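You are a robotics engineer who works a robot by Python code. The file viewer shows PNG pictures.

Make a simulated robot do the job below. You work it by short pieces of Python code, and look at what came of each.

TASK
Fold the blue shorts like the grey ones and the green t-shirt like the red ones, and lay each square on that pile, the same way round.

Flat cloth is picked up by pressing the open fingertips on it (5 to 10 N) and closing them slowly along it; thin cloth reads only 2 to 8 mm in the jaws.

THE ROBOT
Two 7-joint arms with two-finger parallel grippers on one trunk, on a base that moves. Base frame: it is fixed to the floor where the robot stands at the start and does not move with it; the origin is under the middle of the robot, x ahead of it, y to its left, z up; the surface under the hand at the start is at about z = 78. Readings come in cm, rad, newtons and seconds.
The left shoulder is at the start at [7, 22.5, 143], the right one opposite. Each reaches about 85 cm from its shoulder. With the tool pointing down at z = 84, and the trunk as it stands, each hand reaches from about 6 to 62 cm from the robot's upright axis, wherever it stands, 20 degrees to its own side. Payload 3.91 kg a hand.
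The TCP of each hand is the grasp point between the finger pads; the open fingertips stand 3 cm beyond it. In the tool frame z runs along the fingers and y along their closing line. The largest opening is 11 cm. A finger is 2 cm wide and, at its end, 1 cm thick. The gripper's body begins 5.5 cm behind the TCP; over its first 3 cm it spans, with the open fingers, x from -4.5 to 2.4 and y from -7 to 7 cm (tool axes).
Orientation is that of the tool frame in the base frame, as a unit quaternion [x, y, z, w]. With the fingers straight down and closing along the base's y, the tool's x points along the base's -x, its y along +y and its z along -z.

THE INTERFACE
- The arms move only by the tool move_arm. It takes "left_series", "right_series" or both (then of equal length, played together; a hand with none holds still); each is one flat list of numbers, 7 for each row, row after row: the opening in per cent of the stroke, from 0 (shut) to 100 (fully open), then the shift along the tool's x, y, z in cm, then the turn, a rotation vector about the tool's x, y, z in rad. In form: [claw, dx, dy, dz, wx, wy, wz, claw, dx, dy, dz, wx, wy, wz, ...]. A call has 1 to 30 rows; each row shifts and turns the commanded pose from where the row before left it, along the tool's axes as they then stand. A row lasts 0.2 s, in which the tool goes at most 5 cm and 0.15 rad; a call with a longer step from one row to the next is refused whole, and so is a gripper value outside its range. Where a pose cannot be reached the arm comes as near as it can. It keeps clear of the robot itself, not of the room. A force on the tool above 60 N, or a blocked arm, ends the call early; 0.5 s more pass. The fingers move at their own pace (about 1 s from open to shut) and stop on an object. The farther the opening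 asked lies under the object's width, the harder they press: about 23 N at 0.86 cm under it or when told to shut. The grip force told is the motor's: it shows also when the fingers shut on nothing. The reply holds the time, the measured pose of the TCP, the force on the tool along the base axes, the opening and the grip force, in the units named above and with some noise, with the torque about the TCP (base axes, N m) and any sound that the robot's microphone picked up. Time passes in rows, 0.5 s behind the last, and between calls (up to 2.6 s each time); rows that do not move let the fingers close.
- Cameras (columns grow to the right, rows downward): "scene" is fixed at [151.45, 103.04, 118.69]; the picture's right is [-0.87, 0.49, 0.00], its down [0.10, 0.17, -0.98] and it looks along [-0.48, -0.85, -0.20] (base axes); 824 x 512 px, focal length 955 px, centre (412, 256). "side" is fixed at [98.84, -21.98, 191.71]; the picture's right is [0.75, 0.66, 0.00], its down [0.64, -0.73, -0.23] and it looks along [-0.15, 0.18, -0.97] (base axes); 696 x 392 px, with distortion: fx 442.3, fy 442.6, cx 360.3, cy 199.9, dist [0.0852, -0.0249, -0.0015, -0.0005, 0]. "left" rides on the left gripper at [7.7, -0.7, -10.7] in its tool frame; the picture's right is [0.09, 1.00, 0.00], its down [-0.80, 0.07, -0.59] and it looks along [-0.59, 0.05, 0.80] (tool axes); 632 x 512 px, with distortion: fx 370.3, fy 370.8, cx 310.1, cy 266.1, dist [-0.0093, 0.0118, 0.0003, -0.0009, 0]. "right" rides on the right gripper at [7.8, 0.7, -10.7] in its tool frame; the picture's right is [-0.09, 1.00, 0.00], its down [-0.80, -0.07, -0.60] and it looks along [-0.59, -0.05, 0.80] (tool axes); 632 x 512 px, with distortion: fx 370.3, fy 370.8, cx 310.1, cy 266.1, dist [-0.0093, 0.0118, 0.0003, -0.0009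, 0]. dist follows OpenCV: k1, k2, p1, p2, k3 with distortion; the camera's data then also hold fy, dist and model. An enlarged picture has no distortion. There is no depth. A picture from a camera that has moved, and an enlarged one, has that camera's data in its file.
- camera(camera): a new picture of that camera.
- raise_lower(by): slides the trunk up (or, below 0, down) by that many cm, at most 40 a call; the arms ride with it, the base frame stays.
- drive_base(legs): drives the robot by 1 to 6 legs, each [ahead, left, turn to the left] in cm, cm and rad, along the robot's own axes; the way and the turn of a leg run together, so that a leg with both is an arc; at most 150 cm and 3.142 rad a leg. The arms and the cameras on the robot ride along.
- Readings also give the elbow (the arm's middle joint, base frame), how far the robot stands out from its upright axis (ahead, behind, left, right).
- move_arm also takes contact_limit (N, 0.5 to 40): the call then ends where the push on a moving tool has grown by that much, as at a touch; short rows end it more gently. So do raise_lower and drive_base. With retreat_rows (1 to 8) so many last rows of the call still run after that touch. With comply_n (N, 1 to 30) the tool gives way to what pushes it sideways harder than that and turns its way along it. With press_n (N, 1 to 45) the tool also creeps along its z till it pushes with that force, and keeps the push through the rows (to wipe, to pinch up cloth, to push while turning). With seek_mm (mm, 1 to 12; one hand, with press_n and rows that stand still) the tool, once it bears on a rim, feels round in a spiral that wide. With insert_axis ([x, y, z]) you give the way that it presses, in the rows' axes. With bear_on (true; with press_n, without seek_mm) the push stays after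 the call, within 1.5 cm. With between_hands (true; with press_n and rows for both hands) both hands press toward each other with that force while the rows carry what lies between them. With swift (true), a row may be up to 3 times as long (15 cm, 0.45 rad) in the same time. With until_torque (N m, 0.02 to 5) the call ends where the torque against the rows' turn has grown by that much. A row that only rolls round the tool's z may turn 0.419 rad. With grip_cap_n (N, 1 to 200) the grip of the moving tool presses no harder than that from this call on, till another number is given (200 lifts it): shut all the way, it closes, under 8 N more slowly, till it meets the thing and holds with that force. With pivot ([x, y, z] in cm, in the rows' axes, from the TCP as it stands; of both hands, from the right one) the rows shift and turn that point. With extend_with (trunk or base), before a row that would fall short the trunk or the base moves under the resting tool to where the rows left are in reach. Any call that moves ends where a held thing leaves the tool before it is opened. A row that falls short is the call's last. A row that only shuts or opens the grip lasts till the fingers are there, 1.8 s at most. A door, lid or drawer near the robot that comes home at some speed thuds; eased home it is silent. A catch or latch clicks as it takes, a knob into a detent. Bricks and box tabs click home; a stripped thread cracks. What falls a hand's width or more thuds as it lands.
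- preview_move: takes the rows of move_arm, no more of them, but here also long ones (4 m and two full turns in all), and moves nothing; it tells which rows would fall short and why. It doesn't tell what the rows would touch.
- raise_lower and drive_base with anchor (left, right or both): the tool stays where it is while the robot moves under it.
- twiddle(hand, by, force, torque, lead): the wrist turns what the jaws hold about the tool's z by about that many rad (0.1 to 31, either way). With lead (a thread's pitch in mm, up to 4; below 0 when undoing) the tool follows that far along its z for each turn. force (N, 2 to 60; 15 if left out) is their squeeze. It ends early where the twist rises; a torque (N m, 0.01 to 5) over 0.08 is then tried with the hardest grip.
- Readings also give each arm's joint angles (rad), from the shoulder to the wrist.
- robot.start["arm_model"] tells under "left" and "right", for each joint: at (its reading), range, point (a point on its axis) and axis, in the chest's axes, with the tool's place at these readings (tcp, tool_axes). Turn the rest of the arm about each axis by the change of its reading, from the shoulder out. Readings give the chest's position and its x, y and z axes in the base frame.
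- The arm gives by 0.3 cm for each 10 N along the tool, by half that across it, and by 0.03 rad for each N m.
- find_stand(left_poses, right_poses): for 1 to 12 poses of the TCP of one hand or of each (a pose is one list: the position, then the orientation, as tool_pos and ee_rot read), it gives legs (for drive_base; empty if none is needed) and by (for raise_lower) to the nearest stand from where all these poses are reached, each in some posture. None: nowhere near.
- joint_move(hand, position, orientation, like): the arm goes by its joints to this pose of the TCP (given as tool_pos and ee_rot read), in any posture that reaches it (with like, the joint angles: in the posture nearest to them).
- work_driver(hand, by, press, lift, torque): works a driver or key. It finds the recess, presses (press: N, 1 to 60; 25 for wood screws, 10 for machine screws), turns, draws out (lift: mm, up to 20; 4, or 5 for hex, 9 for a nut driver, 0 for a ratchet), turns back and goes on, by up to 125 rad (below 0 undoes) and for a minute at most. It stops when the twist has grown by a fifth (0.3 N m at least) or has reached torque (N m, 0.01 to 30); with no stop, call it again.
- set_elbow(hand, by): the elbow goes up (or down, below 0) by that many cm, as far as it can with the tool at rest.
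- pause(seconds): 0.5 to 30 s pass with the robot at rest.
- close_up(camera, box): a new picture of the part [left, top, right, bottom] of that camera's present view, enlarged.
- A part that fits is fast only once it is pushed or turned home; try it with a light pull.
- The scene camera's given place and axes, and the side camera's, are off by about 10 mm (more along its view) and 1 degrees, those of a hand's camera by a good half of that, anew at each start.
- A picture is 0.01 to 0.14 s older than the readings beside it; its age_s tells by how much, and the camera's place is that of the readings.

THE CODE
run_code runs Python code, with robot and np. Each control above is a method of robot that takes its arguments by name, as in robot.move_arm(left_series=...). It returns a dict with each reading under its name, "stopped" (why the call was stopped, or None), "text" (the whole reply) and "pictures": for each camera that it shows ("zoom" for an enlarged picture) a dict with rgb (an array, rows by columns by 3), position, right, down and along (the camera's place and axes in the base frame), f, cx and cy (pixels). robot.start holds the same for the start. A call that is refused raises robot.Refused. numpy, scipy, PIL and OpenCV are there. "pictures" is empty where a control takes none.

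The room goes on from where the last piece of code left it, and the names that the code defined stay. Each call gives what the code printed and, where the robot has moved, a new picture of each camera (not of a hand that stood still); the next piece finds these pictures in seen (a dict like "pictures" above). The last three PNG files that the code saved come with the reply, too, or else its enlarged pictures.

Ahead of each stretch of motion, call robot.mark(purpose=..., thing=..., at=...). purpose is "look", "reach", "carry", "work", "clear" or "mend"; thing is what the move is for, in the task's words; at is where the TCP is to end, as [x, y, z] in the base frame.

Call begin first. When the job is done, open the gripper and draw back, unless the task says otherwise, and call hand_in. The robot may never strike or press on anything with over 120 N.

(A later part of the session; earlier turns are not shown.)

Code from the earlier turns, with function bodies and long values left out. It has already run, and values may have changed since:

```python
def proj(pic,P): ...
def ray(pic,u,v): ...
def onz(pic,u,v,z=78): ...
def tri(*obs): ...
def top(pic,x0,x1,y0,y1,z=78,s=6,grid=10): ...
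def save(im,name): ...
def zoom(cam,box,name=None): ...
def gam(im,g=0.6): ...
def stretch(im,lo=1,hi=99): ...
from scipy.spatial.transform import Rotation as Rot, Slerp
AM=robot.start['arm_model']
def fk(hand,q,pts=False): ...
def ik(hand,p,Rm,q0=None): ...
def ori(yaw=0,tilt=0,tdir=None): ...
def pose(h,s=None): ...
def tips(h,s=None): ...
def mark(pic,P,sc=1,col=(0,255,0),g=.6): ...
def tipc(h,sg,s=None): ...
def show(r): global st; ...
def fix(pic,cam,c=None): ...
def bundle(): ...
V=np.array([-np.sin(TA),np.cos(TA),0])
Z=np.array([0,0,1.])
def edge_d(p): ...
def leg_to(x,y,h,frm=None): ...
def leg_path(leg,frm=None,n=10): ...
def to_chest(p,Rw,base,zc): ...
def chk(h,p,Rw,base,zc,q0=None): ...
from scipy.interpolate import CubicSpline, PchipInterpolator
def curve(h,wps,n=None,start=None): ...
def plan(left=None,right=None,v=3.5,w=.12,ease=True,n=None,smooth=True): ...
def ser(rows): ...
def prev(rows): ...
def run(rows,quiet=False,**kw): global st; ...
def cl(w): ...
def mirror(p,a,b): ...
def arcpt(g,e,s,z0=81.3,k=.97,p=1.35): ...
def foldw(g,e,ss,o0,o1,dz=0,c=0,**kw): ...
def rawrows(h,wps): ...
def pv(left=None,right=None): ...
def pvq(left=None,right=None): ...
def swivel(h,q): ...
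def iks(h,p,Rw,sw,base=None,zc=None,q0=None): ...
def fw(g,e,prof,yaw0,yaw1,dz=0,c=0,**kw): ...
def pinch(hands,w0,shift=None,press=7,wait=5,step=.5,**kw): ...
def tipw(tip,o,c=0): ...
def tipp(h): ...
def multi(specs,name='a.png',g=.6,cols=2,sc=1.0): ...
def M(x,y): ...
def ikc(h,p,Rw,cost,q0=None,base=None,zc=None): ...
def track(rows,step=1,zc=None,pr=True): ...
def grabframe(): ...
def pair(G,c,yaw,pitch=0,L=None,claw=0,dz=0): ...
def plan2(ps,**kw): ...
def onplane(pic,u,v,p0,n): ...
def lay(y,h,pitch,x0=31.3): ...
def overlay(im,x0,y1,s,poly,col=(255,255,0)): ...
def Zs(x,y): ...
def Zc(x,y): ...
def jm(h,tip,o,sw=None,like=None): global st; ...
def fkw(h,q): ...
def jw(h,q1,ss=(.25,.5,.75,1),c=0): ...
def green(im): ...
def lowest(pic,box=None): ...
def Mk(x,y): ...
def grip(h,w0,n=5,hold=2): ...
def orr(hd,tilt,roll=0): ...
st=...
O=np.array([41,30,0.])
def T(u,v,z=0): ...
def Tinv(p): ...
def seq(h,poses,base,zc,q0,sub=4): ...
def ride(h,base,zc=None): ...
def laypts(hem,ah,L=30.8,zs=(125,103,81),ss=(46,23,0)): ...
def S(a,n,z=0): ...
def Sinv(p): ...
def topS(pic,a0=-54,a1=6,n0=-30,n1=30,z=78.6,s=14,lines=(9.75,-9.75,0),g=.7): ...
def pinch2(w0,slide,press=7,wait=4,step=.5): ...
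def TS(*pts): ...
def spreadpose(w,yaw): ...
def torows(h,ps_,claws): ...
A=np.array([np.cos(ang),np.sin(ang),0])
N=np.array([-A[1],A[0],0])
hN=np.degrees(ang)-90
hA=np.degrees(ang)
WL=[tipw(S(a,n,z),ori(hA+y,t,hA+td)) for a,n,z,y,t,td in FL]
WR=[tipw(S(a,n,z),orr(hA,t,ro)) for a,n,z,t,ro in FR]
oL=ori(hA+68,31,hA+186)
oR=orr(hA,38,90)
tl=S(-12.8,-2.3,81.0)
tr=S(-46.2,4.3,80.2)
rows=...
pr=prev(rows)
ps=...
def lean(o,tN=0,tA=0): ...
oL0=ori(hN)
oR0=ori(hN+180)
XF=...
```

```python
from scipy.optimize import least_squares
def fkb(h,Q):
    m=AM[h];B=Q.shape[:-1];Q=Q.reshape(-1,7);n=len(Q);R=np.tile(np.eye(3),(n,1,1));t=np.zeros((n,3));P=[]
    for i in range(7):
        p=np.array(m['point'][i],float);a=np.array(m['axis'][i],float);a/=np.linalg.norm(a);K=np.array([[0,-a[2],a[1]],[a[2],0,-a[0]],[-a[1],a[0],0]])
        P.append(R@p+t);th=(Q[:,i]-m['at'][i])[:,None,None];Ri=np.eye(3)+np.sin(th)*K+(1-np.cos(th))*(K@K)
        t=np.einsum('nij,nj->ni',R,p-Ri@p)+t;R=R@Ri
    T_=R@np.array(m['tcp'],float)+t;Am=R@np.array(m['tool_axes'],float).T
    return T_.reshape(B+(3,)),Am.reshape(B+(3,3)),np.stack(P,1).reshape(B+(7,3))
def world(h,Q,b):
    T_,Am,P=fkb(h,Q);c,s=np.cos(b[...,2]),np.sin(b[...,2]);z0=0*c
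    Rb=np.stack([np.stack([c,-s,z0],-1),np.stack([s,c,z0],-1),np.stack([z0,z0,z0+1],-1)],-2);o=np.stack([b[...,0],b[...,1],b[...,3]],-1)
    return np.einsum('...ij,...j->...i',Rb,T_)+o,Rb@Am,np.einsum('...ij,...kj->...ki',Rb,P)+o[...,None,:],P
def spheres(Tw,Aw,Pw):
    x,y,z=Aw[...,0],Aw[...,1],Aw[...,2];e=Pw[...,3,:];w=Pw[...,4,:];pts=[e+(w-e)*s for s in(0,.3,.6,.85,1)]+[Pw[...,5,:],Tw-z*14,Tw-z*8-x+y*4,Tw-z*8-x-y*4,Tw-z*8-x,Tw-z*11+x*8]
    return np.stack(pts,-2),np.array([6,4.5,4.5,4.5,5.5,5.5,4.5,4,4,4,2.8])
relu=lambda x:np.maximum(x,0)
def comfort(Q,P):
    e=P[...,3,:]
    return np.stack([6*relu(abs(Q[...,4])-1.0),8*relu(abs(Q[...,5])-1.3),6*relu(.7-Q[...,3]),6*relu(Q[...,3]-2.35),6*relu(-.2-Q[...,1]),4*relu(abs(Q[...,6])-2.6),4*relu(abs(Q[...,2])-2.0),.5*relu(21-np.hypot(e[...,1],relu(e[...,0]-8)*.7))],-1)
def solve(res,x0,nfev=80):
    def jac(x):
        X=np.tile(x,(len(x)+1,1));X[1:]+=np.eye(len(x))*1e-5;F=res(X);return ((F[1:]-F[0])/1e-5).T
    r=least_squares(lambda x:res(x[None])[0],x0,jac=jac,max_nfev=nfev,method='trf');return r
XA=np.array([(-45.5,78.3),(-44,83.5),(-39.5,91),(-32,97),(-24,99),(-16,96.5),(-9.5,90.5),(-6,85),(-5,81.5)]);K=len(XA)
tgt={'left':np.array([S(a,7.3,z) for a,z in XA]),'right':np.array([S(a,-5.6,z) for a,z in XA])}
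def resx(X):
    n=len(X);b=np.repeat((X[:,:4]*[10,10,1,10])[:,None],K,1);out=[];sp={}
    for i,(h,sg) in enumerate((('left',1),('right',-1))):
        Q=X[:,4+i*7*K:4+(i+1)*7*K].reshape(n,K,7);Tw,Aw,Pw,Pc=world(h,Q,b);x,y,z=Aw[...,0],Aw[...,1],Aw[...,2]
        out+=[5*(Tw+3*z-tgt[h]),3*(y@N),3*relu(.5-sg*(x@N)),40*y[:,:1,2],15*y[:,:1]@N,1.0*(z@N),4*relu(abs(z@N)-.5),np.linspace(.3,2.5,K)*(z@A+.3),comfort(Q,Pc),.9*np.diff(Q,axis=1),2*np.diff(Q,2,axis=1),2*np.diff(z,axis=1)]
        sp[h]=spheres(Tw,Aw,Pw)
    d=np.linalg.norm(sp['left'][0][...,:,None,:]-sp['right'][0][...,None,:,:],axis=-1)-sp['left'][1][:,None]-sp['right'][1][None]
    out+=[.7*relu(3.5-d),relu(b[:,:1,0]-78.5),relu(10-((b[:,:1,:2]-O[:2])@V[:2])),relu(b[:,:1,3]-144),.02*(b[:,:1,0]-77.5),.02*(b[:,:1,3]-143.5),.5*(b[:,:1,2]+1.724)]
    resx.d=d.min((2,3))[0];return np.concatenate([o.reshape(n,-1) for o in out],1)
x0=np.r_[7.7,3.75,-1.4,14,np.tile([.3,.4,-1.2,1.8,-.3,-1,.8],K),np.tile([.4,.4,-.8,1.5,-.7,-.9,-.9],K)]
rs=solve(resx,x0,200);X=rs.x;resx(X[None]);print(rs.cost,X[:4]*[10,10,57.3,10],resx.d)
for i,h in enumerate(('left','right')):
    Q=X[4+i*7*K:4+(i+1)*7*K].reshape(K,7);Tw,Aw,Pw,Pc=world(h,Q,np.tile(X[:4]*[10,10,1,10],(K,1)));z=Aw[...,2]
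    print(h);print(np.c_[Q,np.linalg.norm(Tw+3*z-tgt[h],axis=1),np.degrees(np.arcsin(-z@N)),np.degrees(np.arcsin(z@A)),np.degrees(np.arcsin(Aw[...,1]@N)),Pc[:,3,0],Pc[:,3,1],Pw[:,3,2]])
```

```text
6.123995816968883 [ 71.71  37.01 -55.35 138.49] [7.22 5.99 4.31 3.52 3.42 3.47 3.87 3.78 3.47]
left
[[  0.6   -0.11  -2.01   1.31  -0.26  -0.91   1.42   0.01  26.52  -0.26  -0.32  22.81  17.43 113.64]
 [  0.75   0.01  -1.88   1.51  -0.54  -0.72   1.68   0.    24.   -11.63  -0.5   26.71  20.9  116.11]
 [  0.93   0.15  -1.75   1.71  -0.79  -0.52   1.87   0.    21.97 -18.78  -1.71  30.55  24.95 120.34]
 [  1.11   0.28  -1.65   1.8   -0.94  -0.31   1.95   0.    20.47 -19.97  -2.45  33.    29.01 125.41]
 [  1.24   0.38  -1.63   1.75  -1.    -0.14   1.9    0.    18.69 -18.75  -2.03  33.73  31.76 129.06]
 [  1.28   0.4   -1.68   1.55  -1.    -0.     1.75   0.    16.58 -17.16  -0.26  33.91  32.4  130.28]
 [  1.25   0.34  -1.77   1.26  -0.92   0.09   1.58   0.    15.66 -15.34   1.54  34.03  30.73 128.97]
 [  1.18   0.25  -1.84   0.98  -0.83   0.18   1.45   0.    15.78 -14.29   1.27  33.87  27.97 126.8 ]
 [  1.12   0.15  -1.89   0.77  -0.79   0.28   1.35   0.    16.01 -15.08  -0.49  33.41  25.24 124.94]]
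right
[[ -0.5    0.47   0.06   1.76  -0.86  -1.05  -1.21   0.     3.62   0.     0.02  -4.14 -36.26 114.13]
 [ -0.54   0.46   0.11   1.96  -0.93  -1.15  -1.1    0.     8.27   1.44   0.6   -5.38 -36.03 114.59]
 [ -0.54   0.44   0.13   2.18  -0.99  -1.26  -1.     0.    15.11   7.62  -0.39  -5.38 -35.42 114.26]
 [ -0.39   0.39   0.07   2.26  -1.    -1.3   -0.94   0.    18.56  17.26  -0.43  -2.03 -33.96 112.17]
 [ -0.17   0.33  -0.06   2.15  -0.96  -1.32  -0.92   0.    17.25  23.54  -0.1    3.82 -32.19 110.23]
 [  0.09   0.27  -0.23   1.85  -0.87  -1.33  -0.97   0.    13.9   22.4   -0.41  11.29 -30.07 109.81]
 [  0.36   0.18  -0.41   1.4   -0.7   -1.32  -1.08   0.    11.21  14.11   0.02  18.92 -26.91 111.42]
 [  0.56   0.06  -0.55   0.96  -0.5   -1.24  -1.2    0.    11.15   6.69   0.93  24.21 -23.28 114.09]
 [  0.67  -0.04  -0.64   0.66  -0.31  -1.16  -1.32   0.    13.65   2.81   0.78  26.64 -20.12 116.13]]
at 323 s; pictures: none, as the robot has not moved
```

```python
def opt(tg,dirs,cams,q0,b0,pref,fixb=None,pin=(0,),nfev=150,pr=True,clear=3.5):
    """tg[h]: K tips; dirs: K horizontal closing directions; cams[h]: side of the camera; pref[h]: wanted lean along dirs (sin) and weights"""
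    K=len(dirs);Dn=np.c_[-dirs[:,1],dirs[:,0],0*dirs[:,0]];pin=list(pin)
    def res(X):
        n=len(X);b=np.repeat((X[:,:4]*[10,10,1,10])[:,None],K,1);out=[];sp={}
        for i,h in enumerate(('left','right')):
            Q=X[:,4+i*7*K:4+(i+1)*7*K].reshape(n,K,7);Tw,Aw,Pw,Pc=world(h,Q,b);x,y,z=Aw[...,0],Aw[...,1],Aw[...,2];dn=lambda v:(v*Dn).sum(-1)
            out+=[5*(Tw+3*z-tg[h]),5*dn(y),3*relu(.5-cams[h]*dn(x)),40*y[:,pin,2],15*dn(y)[:,pin],1.5*dn(z),4*relu(abs(dn(z))-.45),pref[1]*((z*dirs).sum(-1)-pref[0]),comfort(Q,Pc),.9*np.diff(Q,axis=1),2*np.diff(Q,2,axis=1),2*np.diff(z,axis=1)]
            sp[h]=spheres(Tw,Aw,Pw)
        d=np.linalg.norm(sp['left'][0][...,:,None,:]-sp['right'][0][...,None,:,:],axis=-1)-sp['left'][1][:,None]-sp['right'][1][None]
        out+=[.7*relu(clear-d),relu(b[:,:1,0]-78.5),relu(10-((b[:,:1,:2]-O[:2])@V[:2])),relu(b[:,:1,3]-144),(b[:,0]-b0)*(np.array([.03,.03,1,.03]) if fixb is None else np.array(fixb))]
        res.d=d.min((2,3))[0];return np.concatenate([o.reshape(n,-1) for o in out],1)
    rs=solve(res,np.r_[np.array(b0)/[10,10,1,10],np.tile(q0['left'],K),np.tile(q0['right'],K)],nfev);X=rs.x;res(X[None]);b=X[:4]*[10,10,1,10];R={'b':b}
    print('cost',round(rs.cost,2),b*[1,1,57.3,1],res.d)
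    for i,h in enumerate(('left','right')):
        Q=X[4+i*7*K:4+(i+1)*7*K].reshape(K,7);Tw,Aw,Pw,Pc=world(h,Q,np.tile(b,(K,1)));z=Aw[...,2];R[h]=(Q,Tw,Aw,Pw)
        if pr: print(h);print(np.c_[Q,np.degrees(np.arcsin(-(z*Dn).sum(1))),np.degrees(np.arcsin((z*dirs).sum(1))),np.degrees(np.arcsin((Aw[...,1]*Dn).sum(1))),Pc[:,3,0],Pc[:,3,1],Pw[:,3,2]])
    return R
b0=np.array([77.5,37.6,-1.724,143.5])
XA=np.array([(-45.5,78.3),(-46,85),(-46,93),(-41,97.5),(-34,99),(-26,96.5),(-19.5,90.5),(-16,85),(-15,81.5)]);K=len(XA)
tg={'left':np.array([S(a,7.3,z) for a,z in XA]),'right':np.array([S(a,-5.6,z) for a,z in XA])}
R1=opt(tg,np.tile(A,(K,1)),{'left':1,'right':-1},{'left':[.3,.4,-1.2,1.8,-.3,-1,.8],'right':[.4,.4,-.8,1.5,-.7,-.9,-.9]},b0,(-.3,np.linspace(.3,2.5,K)))
for af in(-22.5,-32.5):
    st_=[(0,0,78.3),(3,0,85),(9,10,94),(13,30,102),(14,55,106),(12,80,107)];K=len(st_)
    dirs=np.array([Rot.from_euler('z',y,degrees=True).apply(A) for _,y,_ in st_]);Dn=np.c_[-dirs[:,1],dirs[:,0],0*dirs[:,0]];cs=np.array([S(af+d,.8,z) for d,_,z in st_])
    R2=opt({'left':cs-6*Dn,'right':cs+6*Dn},dirs,{'left':-1,'right':1},{'left':[.2,.6,-.5,1.6,-.8,-1,-2.0],'right':[.3,.4,-1.2,1.8,0,-1,1.2]},b0,(-.3,np.linspace(.3,2,K)))
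```

```text
cost 5.57 [ 71.36  37.02 -66.23 142.96] [6.64 5.34 3.8  3.41 3.32 3.42 3.6  3.6  3.44]
left
[[  0.59  -0.1   -1.95   1.15  -0.4   -0.85   1.62  19.45  -0.18  -0.19  22.76  17.59 118.04]
 [  0.71   0.01  -1.82   1.41  -0.66  -0.75   1.83  16.84 -10.25   0.17  25.95  21.   119.93]
 [  0.81   0.12  -1.71   1.66  -0.85  -0.65   2.01  16.34 -18.69  -0.65  28.41  24.08 122.22]
 [  0.93   0.26  -1.63   1.8   -0.95  -0.53   2.08  16.22 -20.51  -0.88  30.28  28.19 125.18]
 [  1.03   0.39  -1.6    1.84  -1.    -0.4    2.05  15.24 -19.42  -1.4   31.09  32.19 128.25]
 [  1.09   0.48  -1.63   1.72  -1.    -0.26   1.91  12.4  -17.07  -0.65  31.08  34.52 130.05]
 [  1.07   0.46  -1.7    1.46  -0.93  -0.16   1.73   9.94 -15.19   0.66  30.96  34.1  129.46]
 [  1.02   0.4   -1.76   1.22  -0.84  -0.08   1.58   9.53 -14.74   0.65  30.75  32.4  127.83]
 [  0.97   0.34  -1.78   1.05  -0.78   0.01   1.48  10.15 -16.18  -0.4   30.36  30.76 126.32]]
right
[[ -0.23   0.32  -0.07   1.49  -0.72  -1.12  -1.56  -0.13   0.01   0.02   2.08 -31.75 114.79]
 [ -0.37   0.32   0.03   1.78  -0.85  -1.2   -1.45   4.53   2.37   0.36  -1.62 -31.87 115.69]
 [ -0.48   0.31   0.11   2.09  -0.96  -1.29  -1.33  11.95   4.89  -0.2   -4.6  -31.78 116.76]
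 [ -0.42   0.27   0.08   2.18  -1.    -1.31  -1.24  14.98  11.72   0.39  -3.23 -30.6  115.82]
 [ -0.26   0.23  -0.03   2.11  -0.97  -1.32  -1.2   14.19  17.4    0.46   1.09 -29.29 114.27]
 [ -0.02   0.19  -0.21   1.83  -0.87  -1.33  -1.22  10.38  17.45  -0.02   8.08 -27.64 113.42]
 [  0.25   0.11  -0.4    1.39  -0.68  -1.31  -1.29   6.63  10.22  -0.04  15.9  -24.95 114.48]
 [  0.45   0.01  -0.55   0.96  -0.48  -1.23  -1.4    5.92   3.62   0.33  21.45 -21.57 116.8 ]
 [  0.57  -0.09  -0.64   0.66  -0.31  -1.13  -1.5    7.78  -0.06   0.41  24.08 -18.53 118.77]]
cost 2.73 [ 78.53  36.94 -89.76 144.06] [3.45 3.49 4.02 5.87 8.07 9.02]
left
[[  0.97  -0.    -2.     0.69  -0.77  -0.14  -1.13   5.34  -0.03   0.06  31.01  20.65 126.48]
 [  1.16   0.21  -2.     1.03  -0.84  -0.06  -1.04   3.4   -4.66  -0.48  33.63  27.02 131.45]
 [  1.37   0.48  -1.98   1.31  -0.93   0.02  -0.87   2.71  -7.07  -0.77  33.49  34.69 137.77]
 [  1.52   0.73  -1.95   1.51  -0.98   0.06  -0.59   2.71 -10.72  -0.44  30.3   41.11 142.27]
 [  1.59   0.91  -1.92   1.65  -0.99   0.06  -0.22  -0.73 -14.69   0.07  26.57  45.12 143.8 ]
 [  1.59   1.03  -1.9    1.79  -0.97   0.03   0.18  -8.53 -15.26   1.11  23.9   47.22 143.77]]
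right
[[  0.45  -0.05  -1.34   0.93  -0.43  -1.08   2.05  12.86   0.09   0.05  20.12 -18.88 117.43]
 [  0.41  -0.02  -1.16   1.16  -0.55  -1.21   2.02  10.51   4.05   0.55  19.34 -19.92 116.93]
 [  0.4   -0.04  -1.04   1.37  -0.68  -1.29   1.92  12.88  10.98   0.41  19.35 -19.42 116.99]
 [  0.43  -0.03  -0.99   1.56  -0.82  -1.32   1.73  22.69  11.46   0.83  20.24 -20.03 117.36]
 [  0.5    0.04  -1.01   1.69  -0.94  -1.32   1.42  31.29  -0.53   0.03  22.07 -21.99 118.25]
 [  0.57   0.15  -1.05   1.78  -1.02  -1.31   1.06  28.31 -17.68  -1.27  23.79 -25.26 119.51]]
cost 2.56 [  78.51   42.48 -105.35  144.06] [3.46 3.79 4.76 6.47 7.83 8.03]
left
[[  0.98   0.07  -1.99   0.7   -0.76  -0.13  -0.92   5.82  -0.04   0.07  31.27  22.74 126.74]
 [  1.17   0.31  -2.     1.08  -0.81  -0.08  -0.83   3.67  -4.18  -0.5   33.2   29.96 131.92]
 [  1.38   0.61  -2.     1.41  -0.9   -0.04  -0.65   2.67  -6.44  -0.74  31.68  38.31 138.41]
 [  1.55   0.9   -1.99   1.65  -0.96  -0.02  -0.37   2.56 -10.29  -0.43  26.86  44.84 142.91]
 [  1.64   1.1   -1.98   1.81  -0.97  -0.04  -0.    -0.87 -14.6    0.08  21.98  48.45 144.34]
 [  1.66   1.21  -1.99   1.95  -0.93  -0.08   0.4   -8.74 -15.68   1.09  19.01  49.98 144.33]]
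right
[[  0.48  -0.06  -1.37   0.92  -0.43  -0.99   1.81  13.39   0.04  -0.01  20.88 -18.82 117.83]
 [  0.44  -0.03  -1.21   1.14  -0.54  -1.15   1.8   12.5    3.33   0.48  20.14 -19.78 117.34]
 [  0.43  -0.05  -1.12   1.36  -0.66  -1.26   1.71  16.47   8.1    0.69  20.02 -19.14 117.35]
 [  0.47  -0.05  -1.08   1.54  -0.81  -1.31   1.5   25.66   5.     0.92  21.06 -19.26 117.87]
 [  0.55  -0.    -1.08   1.64  -0.94  -1.32   1.19  30.03  -8.51  -0.31  23.15 -20.6  119.  ]
 [  0.62   0.08  -1.1    1.7   -1.02  -1.3    0.83  22.17 -24.41  -1.09  25.02 -23.04 120.26]]
at 323 s; pictures: none, as the robot has not moved
```

```python
for sl in(10,16):
    XA=np.array([(-45.5,78.3),(-47,85),(-44-sl*.4,93),(-35-sl*.75,98),(-24-sl,99),(-16-sl,96.5),(-9.5-sl,90.5),(-6-sl,85),(-5-sl,81.5)]);K=len(XA)
    tg={'right':np.array([S(a,7.3,z) for a,z in XA]),'left':np.array([S(a,-5.6,z) for a,z in XA])}
    R1=opt(tg,np.tile(A,(K,1)),{'left':-1,'right':1},{'left':[.8,.3,-1.5,1.2,-.7,-.4,-1.2],'right':[.3,.4,-1.2,1.8,0,-1,1.5]},b0,(-.3,np.linspace(.3,2.5,K)),fixb=[3,3,100,1])
```

```text
cost 7.96 [ 77.52  37.57 -98.76 143.15] [3.26 4.51 5.77 6.88 6.86 6.53 5.65 4.66 3.88]
left
[[  0.79  -0.19  -1.79   0.7   -0.65  -0.59  -1.08  15.75  -0.33   0.36  27.05  15.01 122.35]
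 [  0.94  -0.05  -1.73   0.99  -0.84  -0.42  -0.89   9.09 -10.16   0.1   30.73  19.17 125.4 ]
 [  1.09   0.08  -1.69   1.23  -0.94  -0.26  -0.74   4.95 -18.47   0.45  33.3   22.83 129.12]
 [  1.22   0.26  -1.69   1.42  -1.    -0.1   -0.69   1.74 -20.58   0.71  34.39  28.4  132.97]
 [  1.31   0.45  -1.75   1.51  -1.01   0.02  -0.75  -0.13 -19.58   0.37  33.53  33.93 135.7 ]
 [  1.33   0.58  -1.84   1.47  -0.97   0.09  -0.89  -0.84 -18.16  -0.04  32.01  37.31 136.39]
 [  1.26   0.61  -1.93   1.31  -0.85   0.13  -1.04   0.15 -16.43  -0.66  30.99  38.12 134.67]
 [  1.17   0.57  -1.98   1.13  -0.72   0.17  -1.13   1.9  -15.64  -0.43  30.5   37.28 132.16]
 [  1.09   0.52  -2.     0.99  -0.63   0.23  -1.19   3.12 -16.49   0.3   30.18  36.   130.05]]
right
[[  0.48   0.53  -1.68   1.56  -0.21  -1.07   2.03  19.46  -0.01  -0.02  19.12 -35.84 119.3 ]
 [  0.42   0.69  -1.47   1.83  -0.48  -1.14   2.13  16.93   1.48  -0.69  17.   -39.97 121.03]
 [  0.35   0.81  -1.28   2.11  -0.71  -1.25   2.25  19.93   3.86   0.16  14.95 -42.88 122.74]
 [  0.33   0.71  -1.18   2.19  -0.84  -1.3    2.35  22.12  10.63   0.54  15.24 -40.54 120.74]
 [  0.37   0.46  -1.17   2.05  -0.89  -1.31   2.4   20.54  16.     0.25  17.42 -34.21 117.68]
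 [  0.46   0.21  -1.25   1.75  -0.85  -1.28   2.39  17.79  15.96   0.23  20.58 -26.83 116.87]
 [  0.58  -0.01  -1.39   1.34  -0.72  -1.08   2.37  13.78  14.86  -0.39  23.53 -20.18 118.37]
 [  0.66  -0.13  -1.58   1.05  -0.55  -0.78   2.38  10.84  19.11  -0.53  24.82 -16.69 119.89]
 [  0.7   -0.16  -1.75   0.91  -0.42  -0.52   2.43   8.09  25.32   0.44  25.33 -15.7  120.56]]
cost 5.88 [ 77.49  37.58 -98.8  143.31] [3.27 4.42 5.48 6.7  6.93 6.62 5.63 4.79 4.34]
left
[[  0.78  -0.19  -1.78   0.7   -0.64  -0.59  -1.09  15.95  -0.34   0.37  26.96  15.05 122.41]
 [  0.94  -0.07  -1.73   0.96  -0.86  -0.44  -0.89   9.1   -8.79   0.12  30.58  18.59 125.49]
 [  1.07   0.    -1.68   1.17  -0.94  -0.3   -0.73   5.72 -17.87   0.29  32.99  20.66 128.84]
 [  1.19   0.15  -1.67   1.35  -1.    -0.15  -0.66   2.65 -20.78   0.58  34.54  24.98 132.21]
 [  1.27   0.32  -1.72   1.45  -1.01  -0.04  -0.69   0.4  -20.21   0.52  34.51  30.   134.62]
 [  1.3    0.45  -1.81   1.45  -0.98   0.04  -0.8   -0.98 -18.25   0.11  33.42  33.87 135.41]
 [  1.24   0.5   -1.9    1.32  -0.86   0.07  -0.94  -0.4  -16.44  -0.63  32.26  35.25 133.84]
 [  1.15   0.48  -1.96   1.16  -0.74   0.11  -1.04   1.29 -15.82  -0.49  31.49  34.83 131.52]
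 [  1.08   0.45  -1.99   1.04  -0.64   0.15  -1.1    2.64 -16.74   0.27  30.95  33.83 129.58]]
right
[[  0.5    0.52  -1.71   1.55  -0.22  -1.07   2.06  19.69  -0.01  -0.01  19.52 -35.63 119.56]
 [  0.44   0.69  -1.48   1.83  -0.5   -1.12   2.16  16.34   2.03  -0.75  17.32 -40.01 121.38]
 [  0.36   0.87  -1.28   2.13  -0.75  -1.21   2.29  19.17   2.59   0.1   14.63 -44.13 124.09]
 [  0.31   0.82  -1.15   2.25  -0.9   -1.28   2.4   22.06   7.69   0.56  14.19 -43.17 122.9 ]
 [  0.32   0.61  -1.11   2.16  -0.98  -1.31   2.44  21.24  12.7    0.37  15.54 -38.19 119.31]
 [  0.38   0.34  -1.16   1.89  -0.97  -1.31   2.42  17.89  13.28   0.31  18.18 -30.79 116.84]
 [  0.48   0.08  -1.27   1.46  -0.88  -1.23   2.37  13.62   8.78  -0.25  21.2  -23.07 117.02]
 [  0.56  -0.08  -1.41   1.12  -0.74  -1.04   2.33  11.16   7.31  -0.68  22.96 -18.15 118.42]
 [  0.61  -0.12  -1.54   0.98  -0.64  -0.85   2.32   9.71  10.46   0.35  23.77 -16.96 119.21]]
at 323 s; pictures: none, as the robot has not moved
```

```python
XA=np.array([(-45.4,78.3),(-47,85),(-49.5,93),(-49,98.5),(-41,99.5),(-32.5,96.5),(-26,90.5),(-22.3,85),(-21,81.5)]);K=len(XA)
tg={'right':np.array([S(a,7.3,z) for a,z in XA]),'left':np.array([S(a,-5.6,z) for a,z in XA])}
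for fb in([3,3,100,.02],[.03,.03,.5,.02]):
    R1=opt(tg,np.tile(A,(K,1)),{'left':-1,'right':1},{'left':[.8,.3,-1.5,1.2,-.7,-.4,-1.2],'right':[.3,.4,-1.2,1.8,0,-1,1.5]},b0,(-.3,np.linspace(.3,2.5,K)),fixb=fb)
print(st['left_joint angles'],st['right_joint angles'])
```

```text
cost 5.67 [ 77.5   37.59 -98.79 140.84] [3.34 4.71 6.02 7.33 7.36 6.81 5.95 5.05 4.54]
left
[[  0.89  -0.21  -1.86   0.73  -0.82  -0.47  -0.9   11.58  -0.21   0.18  28.93  14.33 122.34]
 [  1.05  -0.1   -1.81   0.99  -0.94  -0.32  -0.74   6.08  -8.02  -0.09  32.27  17.64 125.79]
 [  1.2   -0.01  -1.75   1.21  -1.    -0.18  -0.61   3.26 -15.89   0.15  34.52  20.15 129.67]
 [  1.31   0.09  -1.73   1.37  -1.    -0.06  -0.54   1.63 -21.09   0.72  35.67  23.33 132.77]
 [  1.39   0.29  -1.78   1.49  -1.01   0.04  -0.59  -0.59 -19.96   0.58  35.49  29.14 135.16]
 [  1.39   0.44  -1.86   1.49  -0.98   0.1   -0.72  -1.66 -17.89  -0.02  34.15  33.56 135.39]
 [  1.32   0.5   -1.95   1.38  -0.87   0.11  -0.87  -0.98 -16.44  -0.57  32.86  35.42 133.44]
 [  1.22   0.51  -1.99   1.25  -0.76   0.12  -0.98   0.71 -15.95  -0.46  31.95  35.52 130.91]
 [  1.14   0.49  -2.     1.13  -0.67   0.15  -1.06   2.15 -16.85   0.22  31.29  35.04 128.85]]
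right
[[  0.38   0.57  -1.45   1.64  -0.39  -1.11   2.    15.44   0.    -0.    16.67 -36.86 116.44]
 [  0.31   0.71  -1.27   1.91  -0.62  -1.15   2.12  14.96   3.15  -0.64  14.58 -40.67 118.29]
 [  0.24   0.87  -1.11   2.2   -0.81  -1.23   2.27  19.48   5.18   0.05  12.48 -44.21 120.95]
 [  0.2    0.89  -1.01   2.37  -0.95  -1.3    2.39  24.34   8.05   0.75  11.83 -44.79 121.42]
 [  0.24   0.66  -1.01   2.27  -1.    -1.31   2.44  22.76  15.16   0.31  13.73 -39.58 117.19]
 [  0.33   0.38  -1.09   1.99  -1.    -1.31   2.43  18.48  16.1    0.07  16.93 -31.86 114.21]
 [  0.45   0.12  -1.21   1.57  -0.94  -1.28   2.39  14.51  10.38  -0.15  20.36 -24.06 114.14]
 [  0.55  -0.06  -1.35   1.21  -0.83  -1.13   2.36  11.91   6.83  -0.57  22.72 -18.73 115.7 ]
 [  0.61  -0.12  -1.48   1.04  -0.74  -0.95   2.37  10.44   8.34   0.31  23.96 -16.96 116.87]]
cost 5.49 [  78.57   36.4  -101.96  141.22] [3.36 4.79 6.09 7.37 7.47 6.92 6.04 5.21 4.79]
left
[[  0.91  -0.21  -1.89   0.72  -0.85  -0.42  -0.81   9.43  -0.17   0.11  29.14  14.37 122.96]
 [  1.06  -0.09  -1.83   1.    -0.96  -0.29  -0.67   4.47  -7.51  -0.14  32.42  17.99 126.33]
 [  1.2    0.01  -1.77   1.23  -1.    -0.18  -0.55   2.12 -15.39   0.14  34.58  20.85 130.07]
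 [  1.3    0.12  -1.73   1.41  -1.    -0.08  -0.49   0.83 -20.78   0.67  35.57  24.33 132.96]
 [  1.37   0.33  -1.77   1.54  -1.01   0.01  -0.54  -1.21 -19.68   0.61  35.09  30.43 135.19]
 [  1.38   0.49  -1.86   1.56  -0.97   0.05  -0.67  -2.2  -17.63   0.02  33.42  35.1  135.43]
 [  1.3    0.57  -1.94   1.45  -0.86   0.06  -0.83  -1.54 -16.18  -0.59  31.91  37.08 133.61]
 [  1.21   0.57  -1.99   1.32  -0.74   0.07  -0.94   0.15 -15.77  -0.49  30.94  37.28 131.22]
 [  1.13   0.56  -2.     1.21  -0.65   0.1   -1.02   1.67 -16.79   0.23  30.28  36.87 129.27]]
right
[[  0.37   0.56  -1.43   1.62  -0.46  -1.07   1.99  13.3   -0.    -0.    16.7  -36.6  116.69]
 [  0.31   0.7   -1.26   1.89  -0.67  -1.13   2.11  13.63   2.86  -0.62  14.74 -40.36 118.49]
 [  0.25   0.86  -1.11   2.19  -0.85  -1.21   2.24  18.69   4.56   0.07  12.73 -43.96 121.13]
 [  0.21   0.89  -1.03   2.36  -0.96  -1.29   2.36  23.88   7.12   0.68  12.09 -44.59 121.65]
 [  0.25   0.66  -1.04   2.27  -1.    -1.31   2.4   22.66  14.13   0.27  13.87 -39.41 117.49]
 [  0.33   0.37  -1.12   1.99  -0.99  -1.31   2.39  18.42  15.28   0.14  16.83 -31.72 114.51]
 [  0.43   0.11  -1.24   1.58  -0.92  -1.28   2.35  14.52   9.81  -0.15  19.98 -23.92 114.32]
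 [  0.53  -0.06  -1.38   1.23  -0.79  -1.14   2.31  12.2    6.67  -0.56  22.1  -18.72 115.7 ]
 [  0.59  -0.11  -1.52   1.08  -0.68  -0.96   2.31  11.21   8.79   0.29  23.25 -17.25 116.69]]
[-0.209, -0.138, 0.504, 1.789, -1.197, -1.265, 2.409] [0.278, 0.791, -0.853, 1.646, -0.958, -0.466, 1.211]
at 323 s; pictures: none, as the robot has not moved
```

```python
gL=S(-47,-5.9);gR=S(-47,7.0);oL=lean(ori(hN+180),11.5);oR=lean(ori(hN),15.5)
robot.mark(purpose='reach',thing='hem corners of the green t-shirt',at=[float(x) for x in gL+81.3*Z])
r=robot.raise_lower(by=-2.7);show(r)
qL,e,el=ikc('left',tipw(gL+84*Z,oL)[0],oL,lambda q:.3*(q-np.array([1.0,-.12,-1.82,.95,-.9,-.36,-.8])),q0=[1.0,-.12,-1.82,.95,-.9,-.36,-.8]);print(qL,e,el)
qR,e,el=ikc('right',tipw(gR+84*Z,oR)[0],oR,lambda q:.3*(q-np.array([.32,.68,-1.3,1.85,-.57,-1.15,2.1])),q0=[.32,.68,-1.3,1.85,-.57,-1.15,2.1]);print(qR,e,el)
ss=np.linspace(.125,1,8);WL=jw('left',qL,ss,cl(4.4));print(np.array([np.r_[Sinv(w[0]+w[1].apply([0,0,3])),(w[0]+w[1].apply([0,0,3]))[2],w[1].apply([0,0,1])] for w in WL]))
WR=jw('right',qR,np.minimum(1,ss*1.6),cl(4.4))
rows=plan(left=WL,right=WR,v=4,w=.14);pr=prev(rows);res=track(rows,3);print(res['left'][-1],res['right'][-1])
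```

```text
t 323.7 stopped None base [77.53, 37.61, -1.724] chest z 140.8
  left [95.96 -3.14 90.25] z [-0.25 -0.18 -0.95] y [-0.03  0.98 -0.17] F [ 0.   1.8 -1. ] w 4.03 g 0.0 elb [96.3, 32.1, 111.3]
  right [56.05  2.94 87.15] z [ 0.32 -0.12 -0.94] y [0.87 0.44 0.24] F [-0.9  0.8 -0.7] w 4.09 g 0.0 elb [33.0, 30.1, 119.9]
  >> stops so far: 2
[ 1.02 -0.2  -1.84  0.91 -0.97 -0.49 -0.72] 0.0 [ 31.17  14.8  -15.66]
[ 0.3   0.66 -1.26  1.85 -0.63 -1.2   2.1 ] 0.0 [ 14.78 -39.39 -23.45]
[[-25.86  -3.79  91.7   -0.46  -0.2   -0.86]
 [-38.9   -8.77  96.8   -0.61  -0.15  -0.78]
 [-50.33  -8.9  100.46  -0.67  -0.04  -0.74]
 [-58.64  -5.89 101.13  -0.65   0.05  -0.76]
 [-62.67  -2.1   98.43  -0.56   0.1   -0.83]
 [-61.88   0.12  93.28  -0.41   0.08  -0.91]
 [-56.39  -0.94  87.64  -0.24  -0.02  -0.97]
 [-47.    -5.9   84.    -0.07  -0.19  -0.98]]
rows 40 | every row is in reach
left q4 [1.77 1.71 1.66 1.59 1.52 1.45 1.38 1.32 1.25 1.19 1.11 1.03 0.96 0.9 ] 
  q5 [-1.18 -1.18 -1.16 -1.15 -1.13 -1.11 -1.09 -1.09 -1.06 -1.06 -1.03 -1.02 -1.01 -0.98] 
  q6 [-1.25 -1.16 -1.08 -1.02 -0.96 -0.9  -0.85 -0.8  -0.76 -0.72 -0.67 -0.63 -0.6  -0.56] 
  q7 [ 2.38  2.21  2.01  1.79  1.56  1.32  1.07  0.83  0.56  0.3   0.02 -0.26 -0.54 -0.79] 
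  elbF [ 3.  6.  8. 12. 15. 17. 20. 22. 23. 25. 27. 28. 29. 31.] elbL [20. 21. 21. 20. 20. 19. 18. 17. 16. 16. 15. 15. 15. 15.] err 0.0 min elbow z 110.8
right q4 [1.64 1.67 1.7  1.72 1.75 1.77 1.8  1.83 1.87 1.87 1.87 1.87 1.87 1.87] 
  q5 [-0.96 -0.92 -0.89 -0.85 -0.81 -0.75 -0.66 -0.55 -0.42 -0.39 -0.39 -0.39 -0.39 -0.39] 
  q6 [-0.48 -0.58 -0.68 -0.78 -0.87 -0.97 -1.06 -1.15 -1.23 -1.25 -1.25 -1.25 -1.25 -1.25] 
  q7 [1.23 1.32 1.4  1.47 1.54 1.6  1.65 1.7  1.75 1.76 1.76 1.76 1.76 1.76] 
  elbF [14. 14. 13. 13. 12. 12. 11. 11. 11. 11. 11. 11. 11. 11.] elbL [43. 42. 41. 41. 40. 40. 39. 39. 39. 39. 39. 39. 39. 39.] err 0.0 min elbow z 116.1
[  0.97  -0.18  -1.76   0.9   -0.98  -0.56  -0.79   0.   124.15  30.66  15.31] [  0.13   0.65  -1.12   1.87  -0.39  -1.25   1.76   0.   116.15  10.82  39.1 ]
at 324 s; pictures: scene, right, left, side
```

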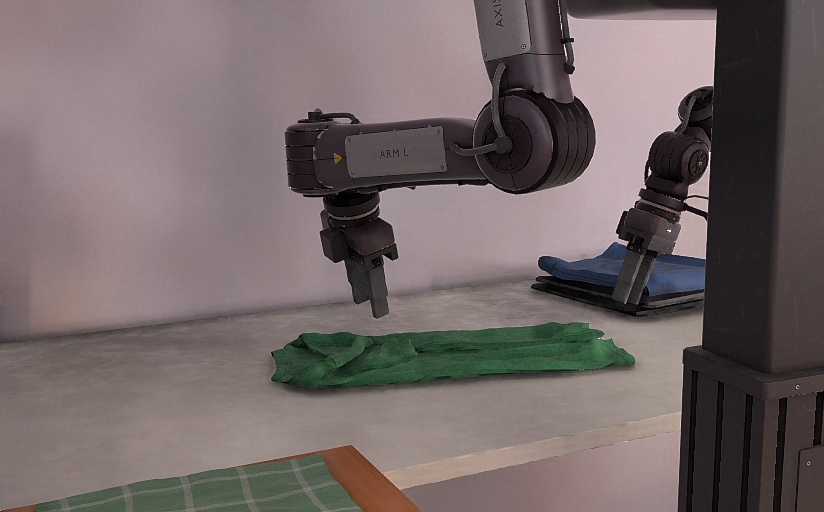

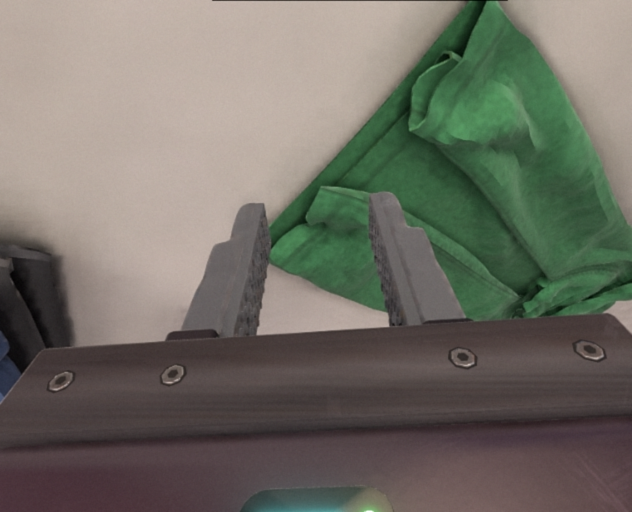

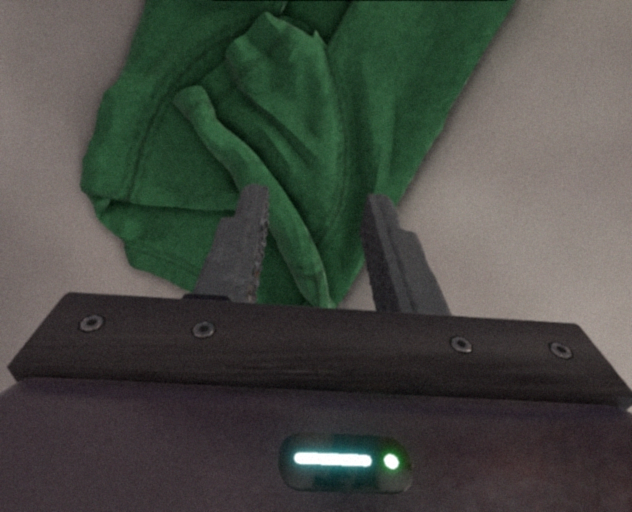

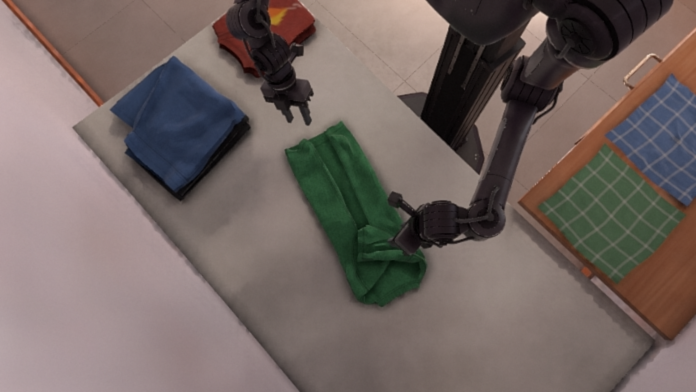

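```python
def planS(wps,n):
    """evenly timed rows through the waypoints (for swift calls)"""
    out={}
    for h,W in wps.items():
        P,Rs,C=curve(h,W);s=np.arange(len(P));sp=np.ones(n);sp[0]=.4;sp[1]=.8;sp[-2]=.7;sp[-1]=.35;tt=np.minimum(np.cumsum(sp)/sp.sum()*s[-1],s[-1])
        pp=PchipInterpolator(s,P)(tt);rr=Slerp(s,Rot.concatenate(Rs))(tt)
        out[h]=torows(h,[(pp[i],rr[i]) for i in range(n)],np.interp(tt,s,C))
    return out
def clearance(res):
    b=np.r_[st['robot x, y, heading'],st['chest position'][2]];n=len(next(iter(res.values())));sp={}
    for h in('left','right'):
        Q=res[h][:,:7] if h in res else np.tile(st[h+'_joint angles'],(n,1));sp[h]=spheres(*world(h,Q,np.tile(b,(n,1)))[:3])
    d=np.linalg.norm(sp['left'][0][:,:,None]-sp['right'][0][:,None],axis=-1)-sp['left'][1][:,None]-sp['right'][1][None];return d.min((1,2)).round(1)
c=cl(4.4)
WL=[tipw(S(a,n,z),ori(hA+y,t,hA+td),c) for a,n,z,y,t,td in[(-19,1,88.5,-28,24,225),(-26,-3.5,89.2,-76,28,215),(-33,-6.5,89.4,-124,28,208),(-39.5,-8,88.8,-172,25,208),(-44.5,-7.6,87,-221,17,226)]]+[tipw(gL+84*Z,oL,c)]
sl=Slerp([0,1],Rot.concatenate([pose('right')[1],oR]));t0=tipp('right')
WR=[tipw(t0+(gR+84*Z-t0)*s+Z*1.2*np.sin(np.pi*s),sl(s),c) for s in(.25,.5,.75,.92,1,1)]
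rows=planS({'left':WL,'right':WR},24);print(np.linalg.norm(rows['left'][:,4:],axis=1).max())
pr=prev(rows);res=track(rows,2);print(clearance(res));print(res['left'][-1])
```

```text
0.24217746592581355
rows 24 | every row is in reach
left q4 [1.76 1.72 1.66 1.6  1.52 1.45 1.38 1.31 1.24 1.18 1.05 0.93] 
  q5 [-1.2  -1.24 -1.25 -1.22 -1.19 -1.15 -1.1  -1.03 -0.99 -0.93 -0.96 -0.97] 
  q6 [-1.25 -1.15 -1.06 -0.98 -0.91 -0.86 -0.82 -0.78 -0.78 -0.79 -0.78 -0.75] 
  q7 [ 2.37  2.15  1.87  1.55  1.23  0.9   0.56  0.22 -0.09 -0.4  -0.68 -0.94] 
  elbF [ 3.  4.  6.  8. 11. 14. 17. 20. 23. 26. 28. 29.] elbL [20. 23. 25. 27. 28. 28. 28. 27. 26. 24. 20. 17.] err 0.0 min elbow z 110.9
right q4 [1.65 1.72 1.79 1.84 1.87 1.89 1.89 1.88 1.88 1.87 1.87 1.87] 
  q5 [-0.95 -0.91 -0.86 -0.81 -0.75 -0.65 -0.56 -0.47 -0.42 -0.38 -0.37 -0.37] 
  q6 [-0.48 -0.57 -0.68 -0.8  -0.92 -1.03 -1.12 -1.18 -1.22 -1.24 -1.25 -1.25] 
  q7 [1.24 1.34 1.44 1.53 1.6  1.64 1.67 1.7  1.72 1.74 1.74 1.74] 
  elbF [14. 13. 12. 11. 11. 10. 10. 10. 10. 11. 11. 11.] elbL [43. 43. 43. 42. 42. 41. 40. 40. 39. 39. 39. 39.] err 0.0 min elbow z 116.1
[27.1 25.5 23.8 22.4 21.2 20.  18.7 16.3 14.1 12.1 10.3  8.8  7.5  6.3  5.3  4.7  4.1  3.6  3.2  3.2  3.4  3.5  3.7  3.4]
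[  0.85  -0.14  -1.53   0.91  -0.97  -0.75  -0.99   0.   121.47  28.91  16.49]
at 324 s; pictures: scene, side
```

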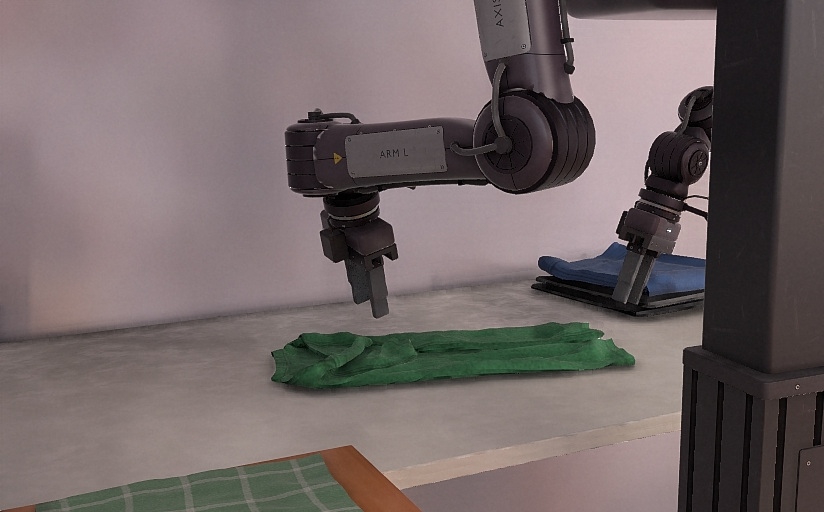

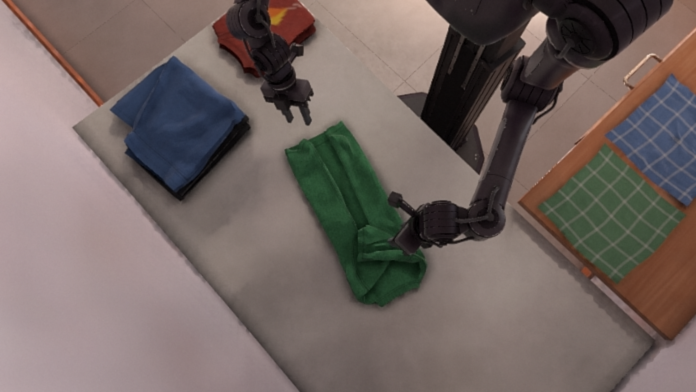

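```python
r=run(rows,swift=True)
print(st['left_joint angles'],st['right_joint angles'],Sinv(tipp('left')),tipp('left')[2],Sinv(tipp('right')),tipp('right')[2])
ps=multi([('left',None),('right',None),('scene',[450,150,720,400]),('side',[230,40,450,230])],'c.png',g=.6,cols=2,sc=1.2)
save(np.hstack([topS(ps[0],-54,-38,-12,12,s=30,z=78.8,lines=()),topS(ps[1],-54,-38,-12,12,s=30,z=78.8,lines=())]),'a.png')
```

```text
t 329.1 stopped None base [77.53, 37.61, -1.724] chest z 140.8
  left [59.28 -2.84 86.93] z [-0.07 -0.19 -0.98] y [-0.94  0.34 -0.  ] F [-0.2 -1.1 -1.7] w 4.37 g 0.0 elb [89.7, 6.1, 121.4]
  right [63.82  9.43 86.86] z [-0.09 -0.26 -0.96] y [ 0.94 -0.34  0.  ] F [-2.5  0.3 -1.1] w 4.37 g 0.1 elb [37.0, 33.1, 116.2]
  >> left joints allow a turn about the tool's z of: [2.618, -2.618] | right joints allow a turn about the tool's z of: [2.618, -2.793] | stops so far: 2
[0.853, -0.12, -1.546, 0.948, -0.983, -0.757, -0.958] [0.12, 0.653, -1.14, 1.881, -0.311, -1.251, 1.7] [-47.08  -5.92] 83.99123091846378 [-46.96   6.94] 83.9731762207262
at 329 s; pictures: scene, right, left, side, c.png, a.png
```

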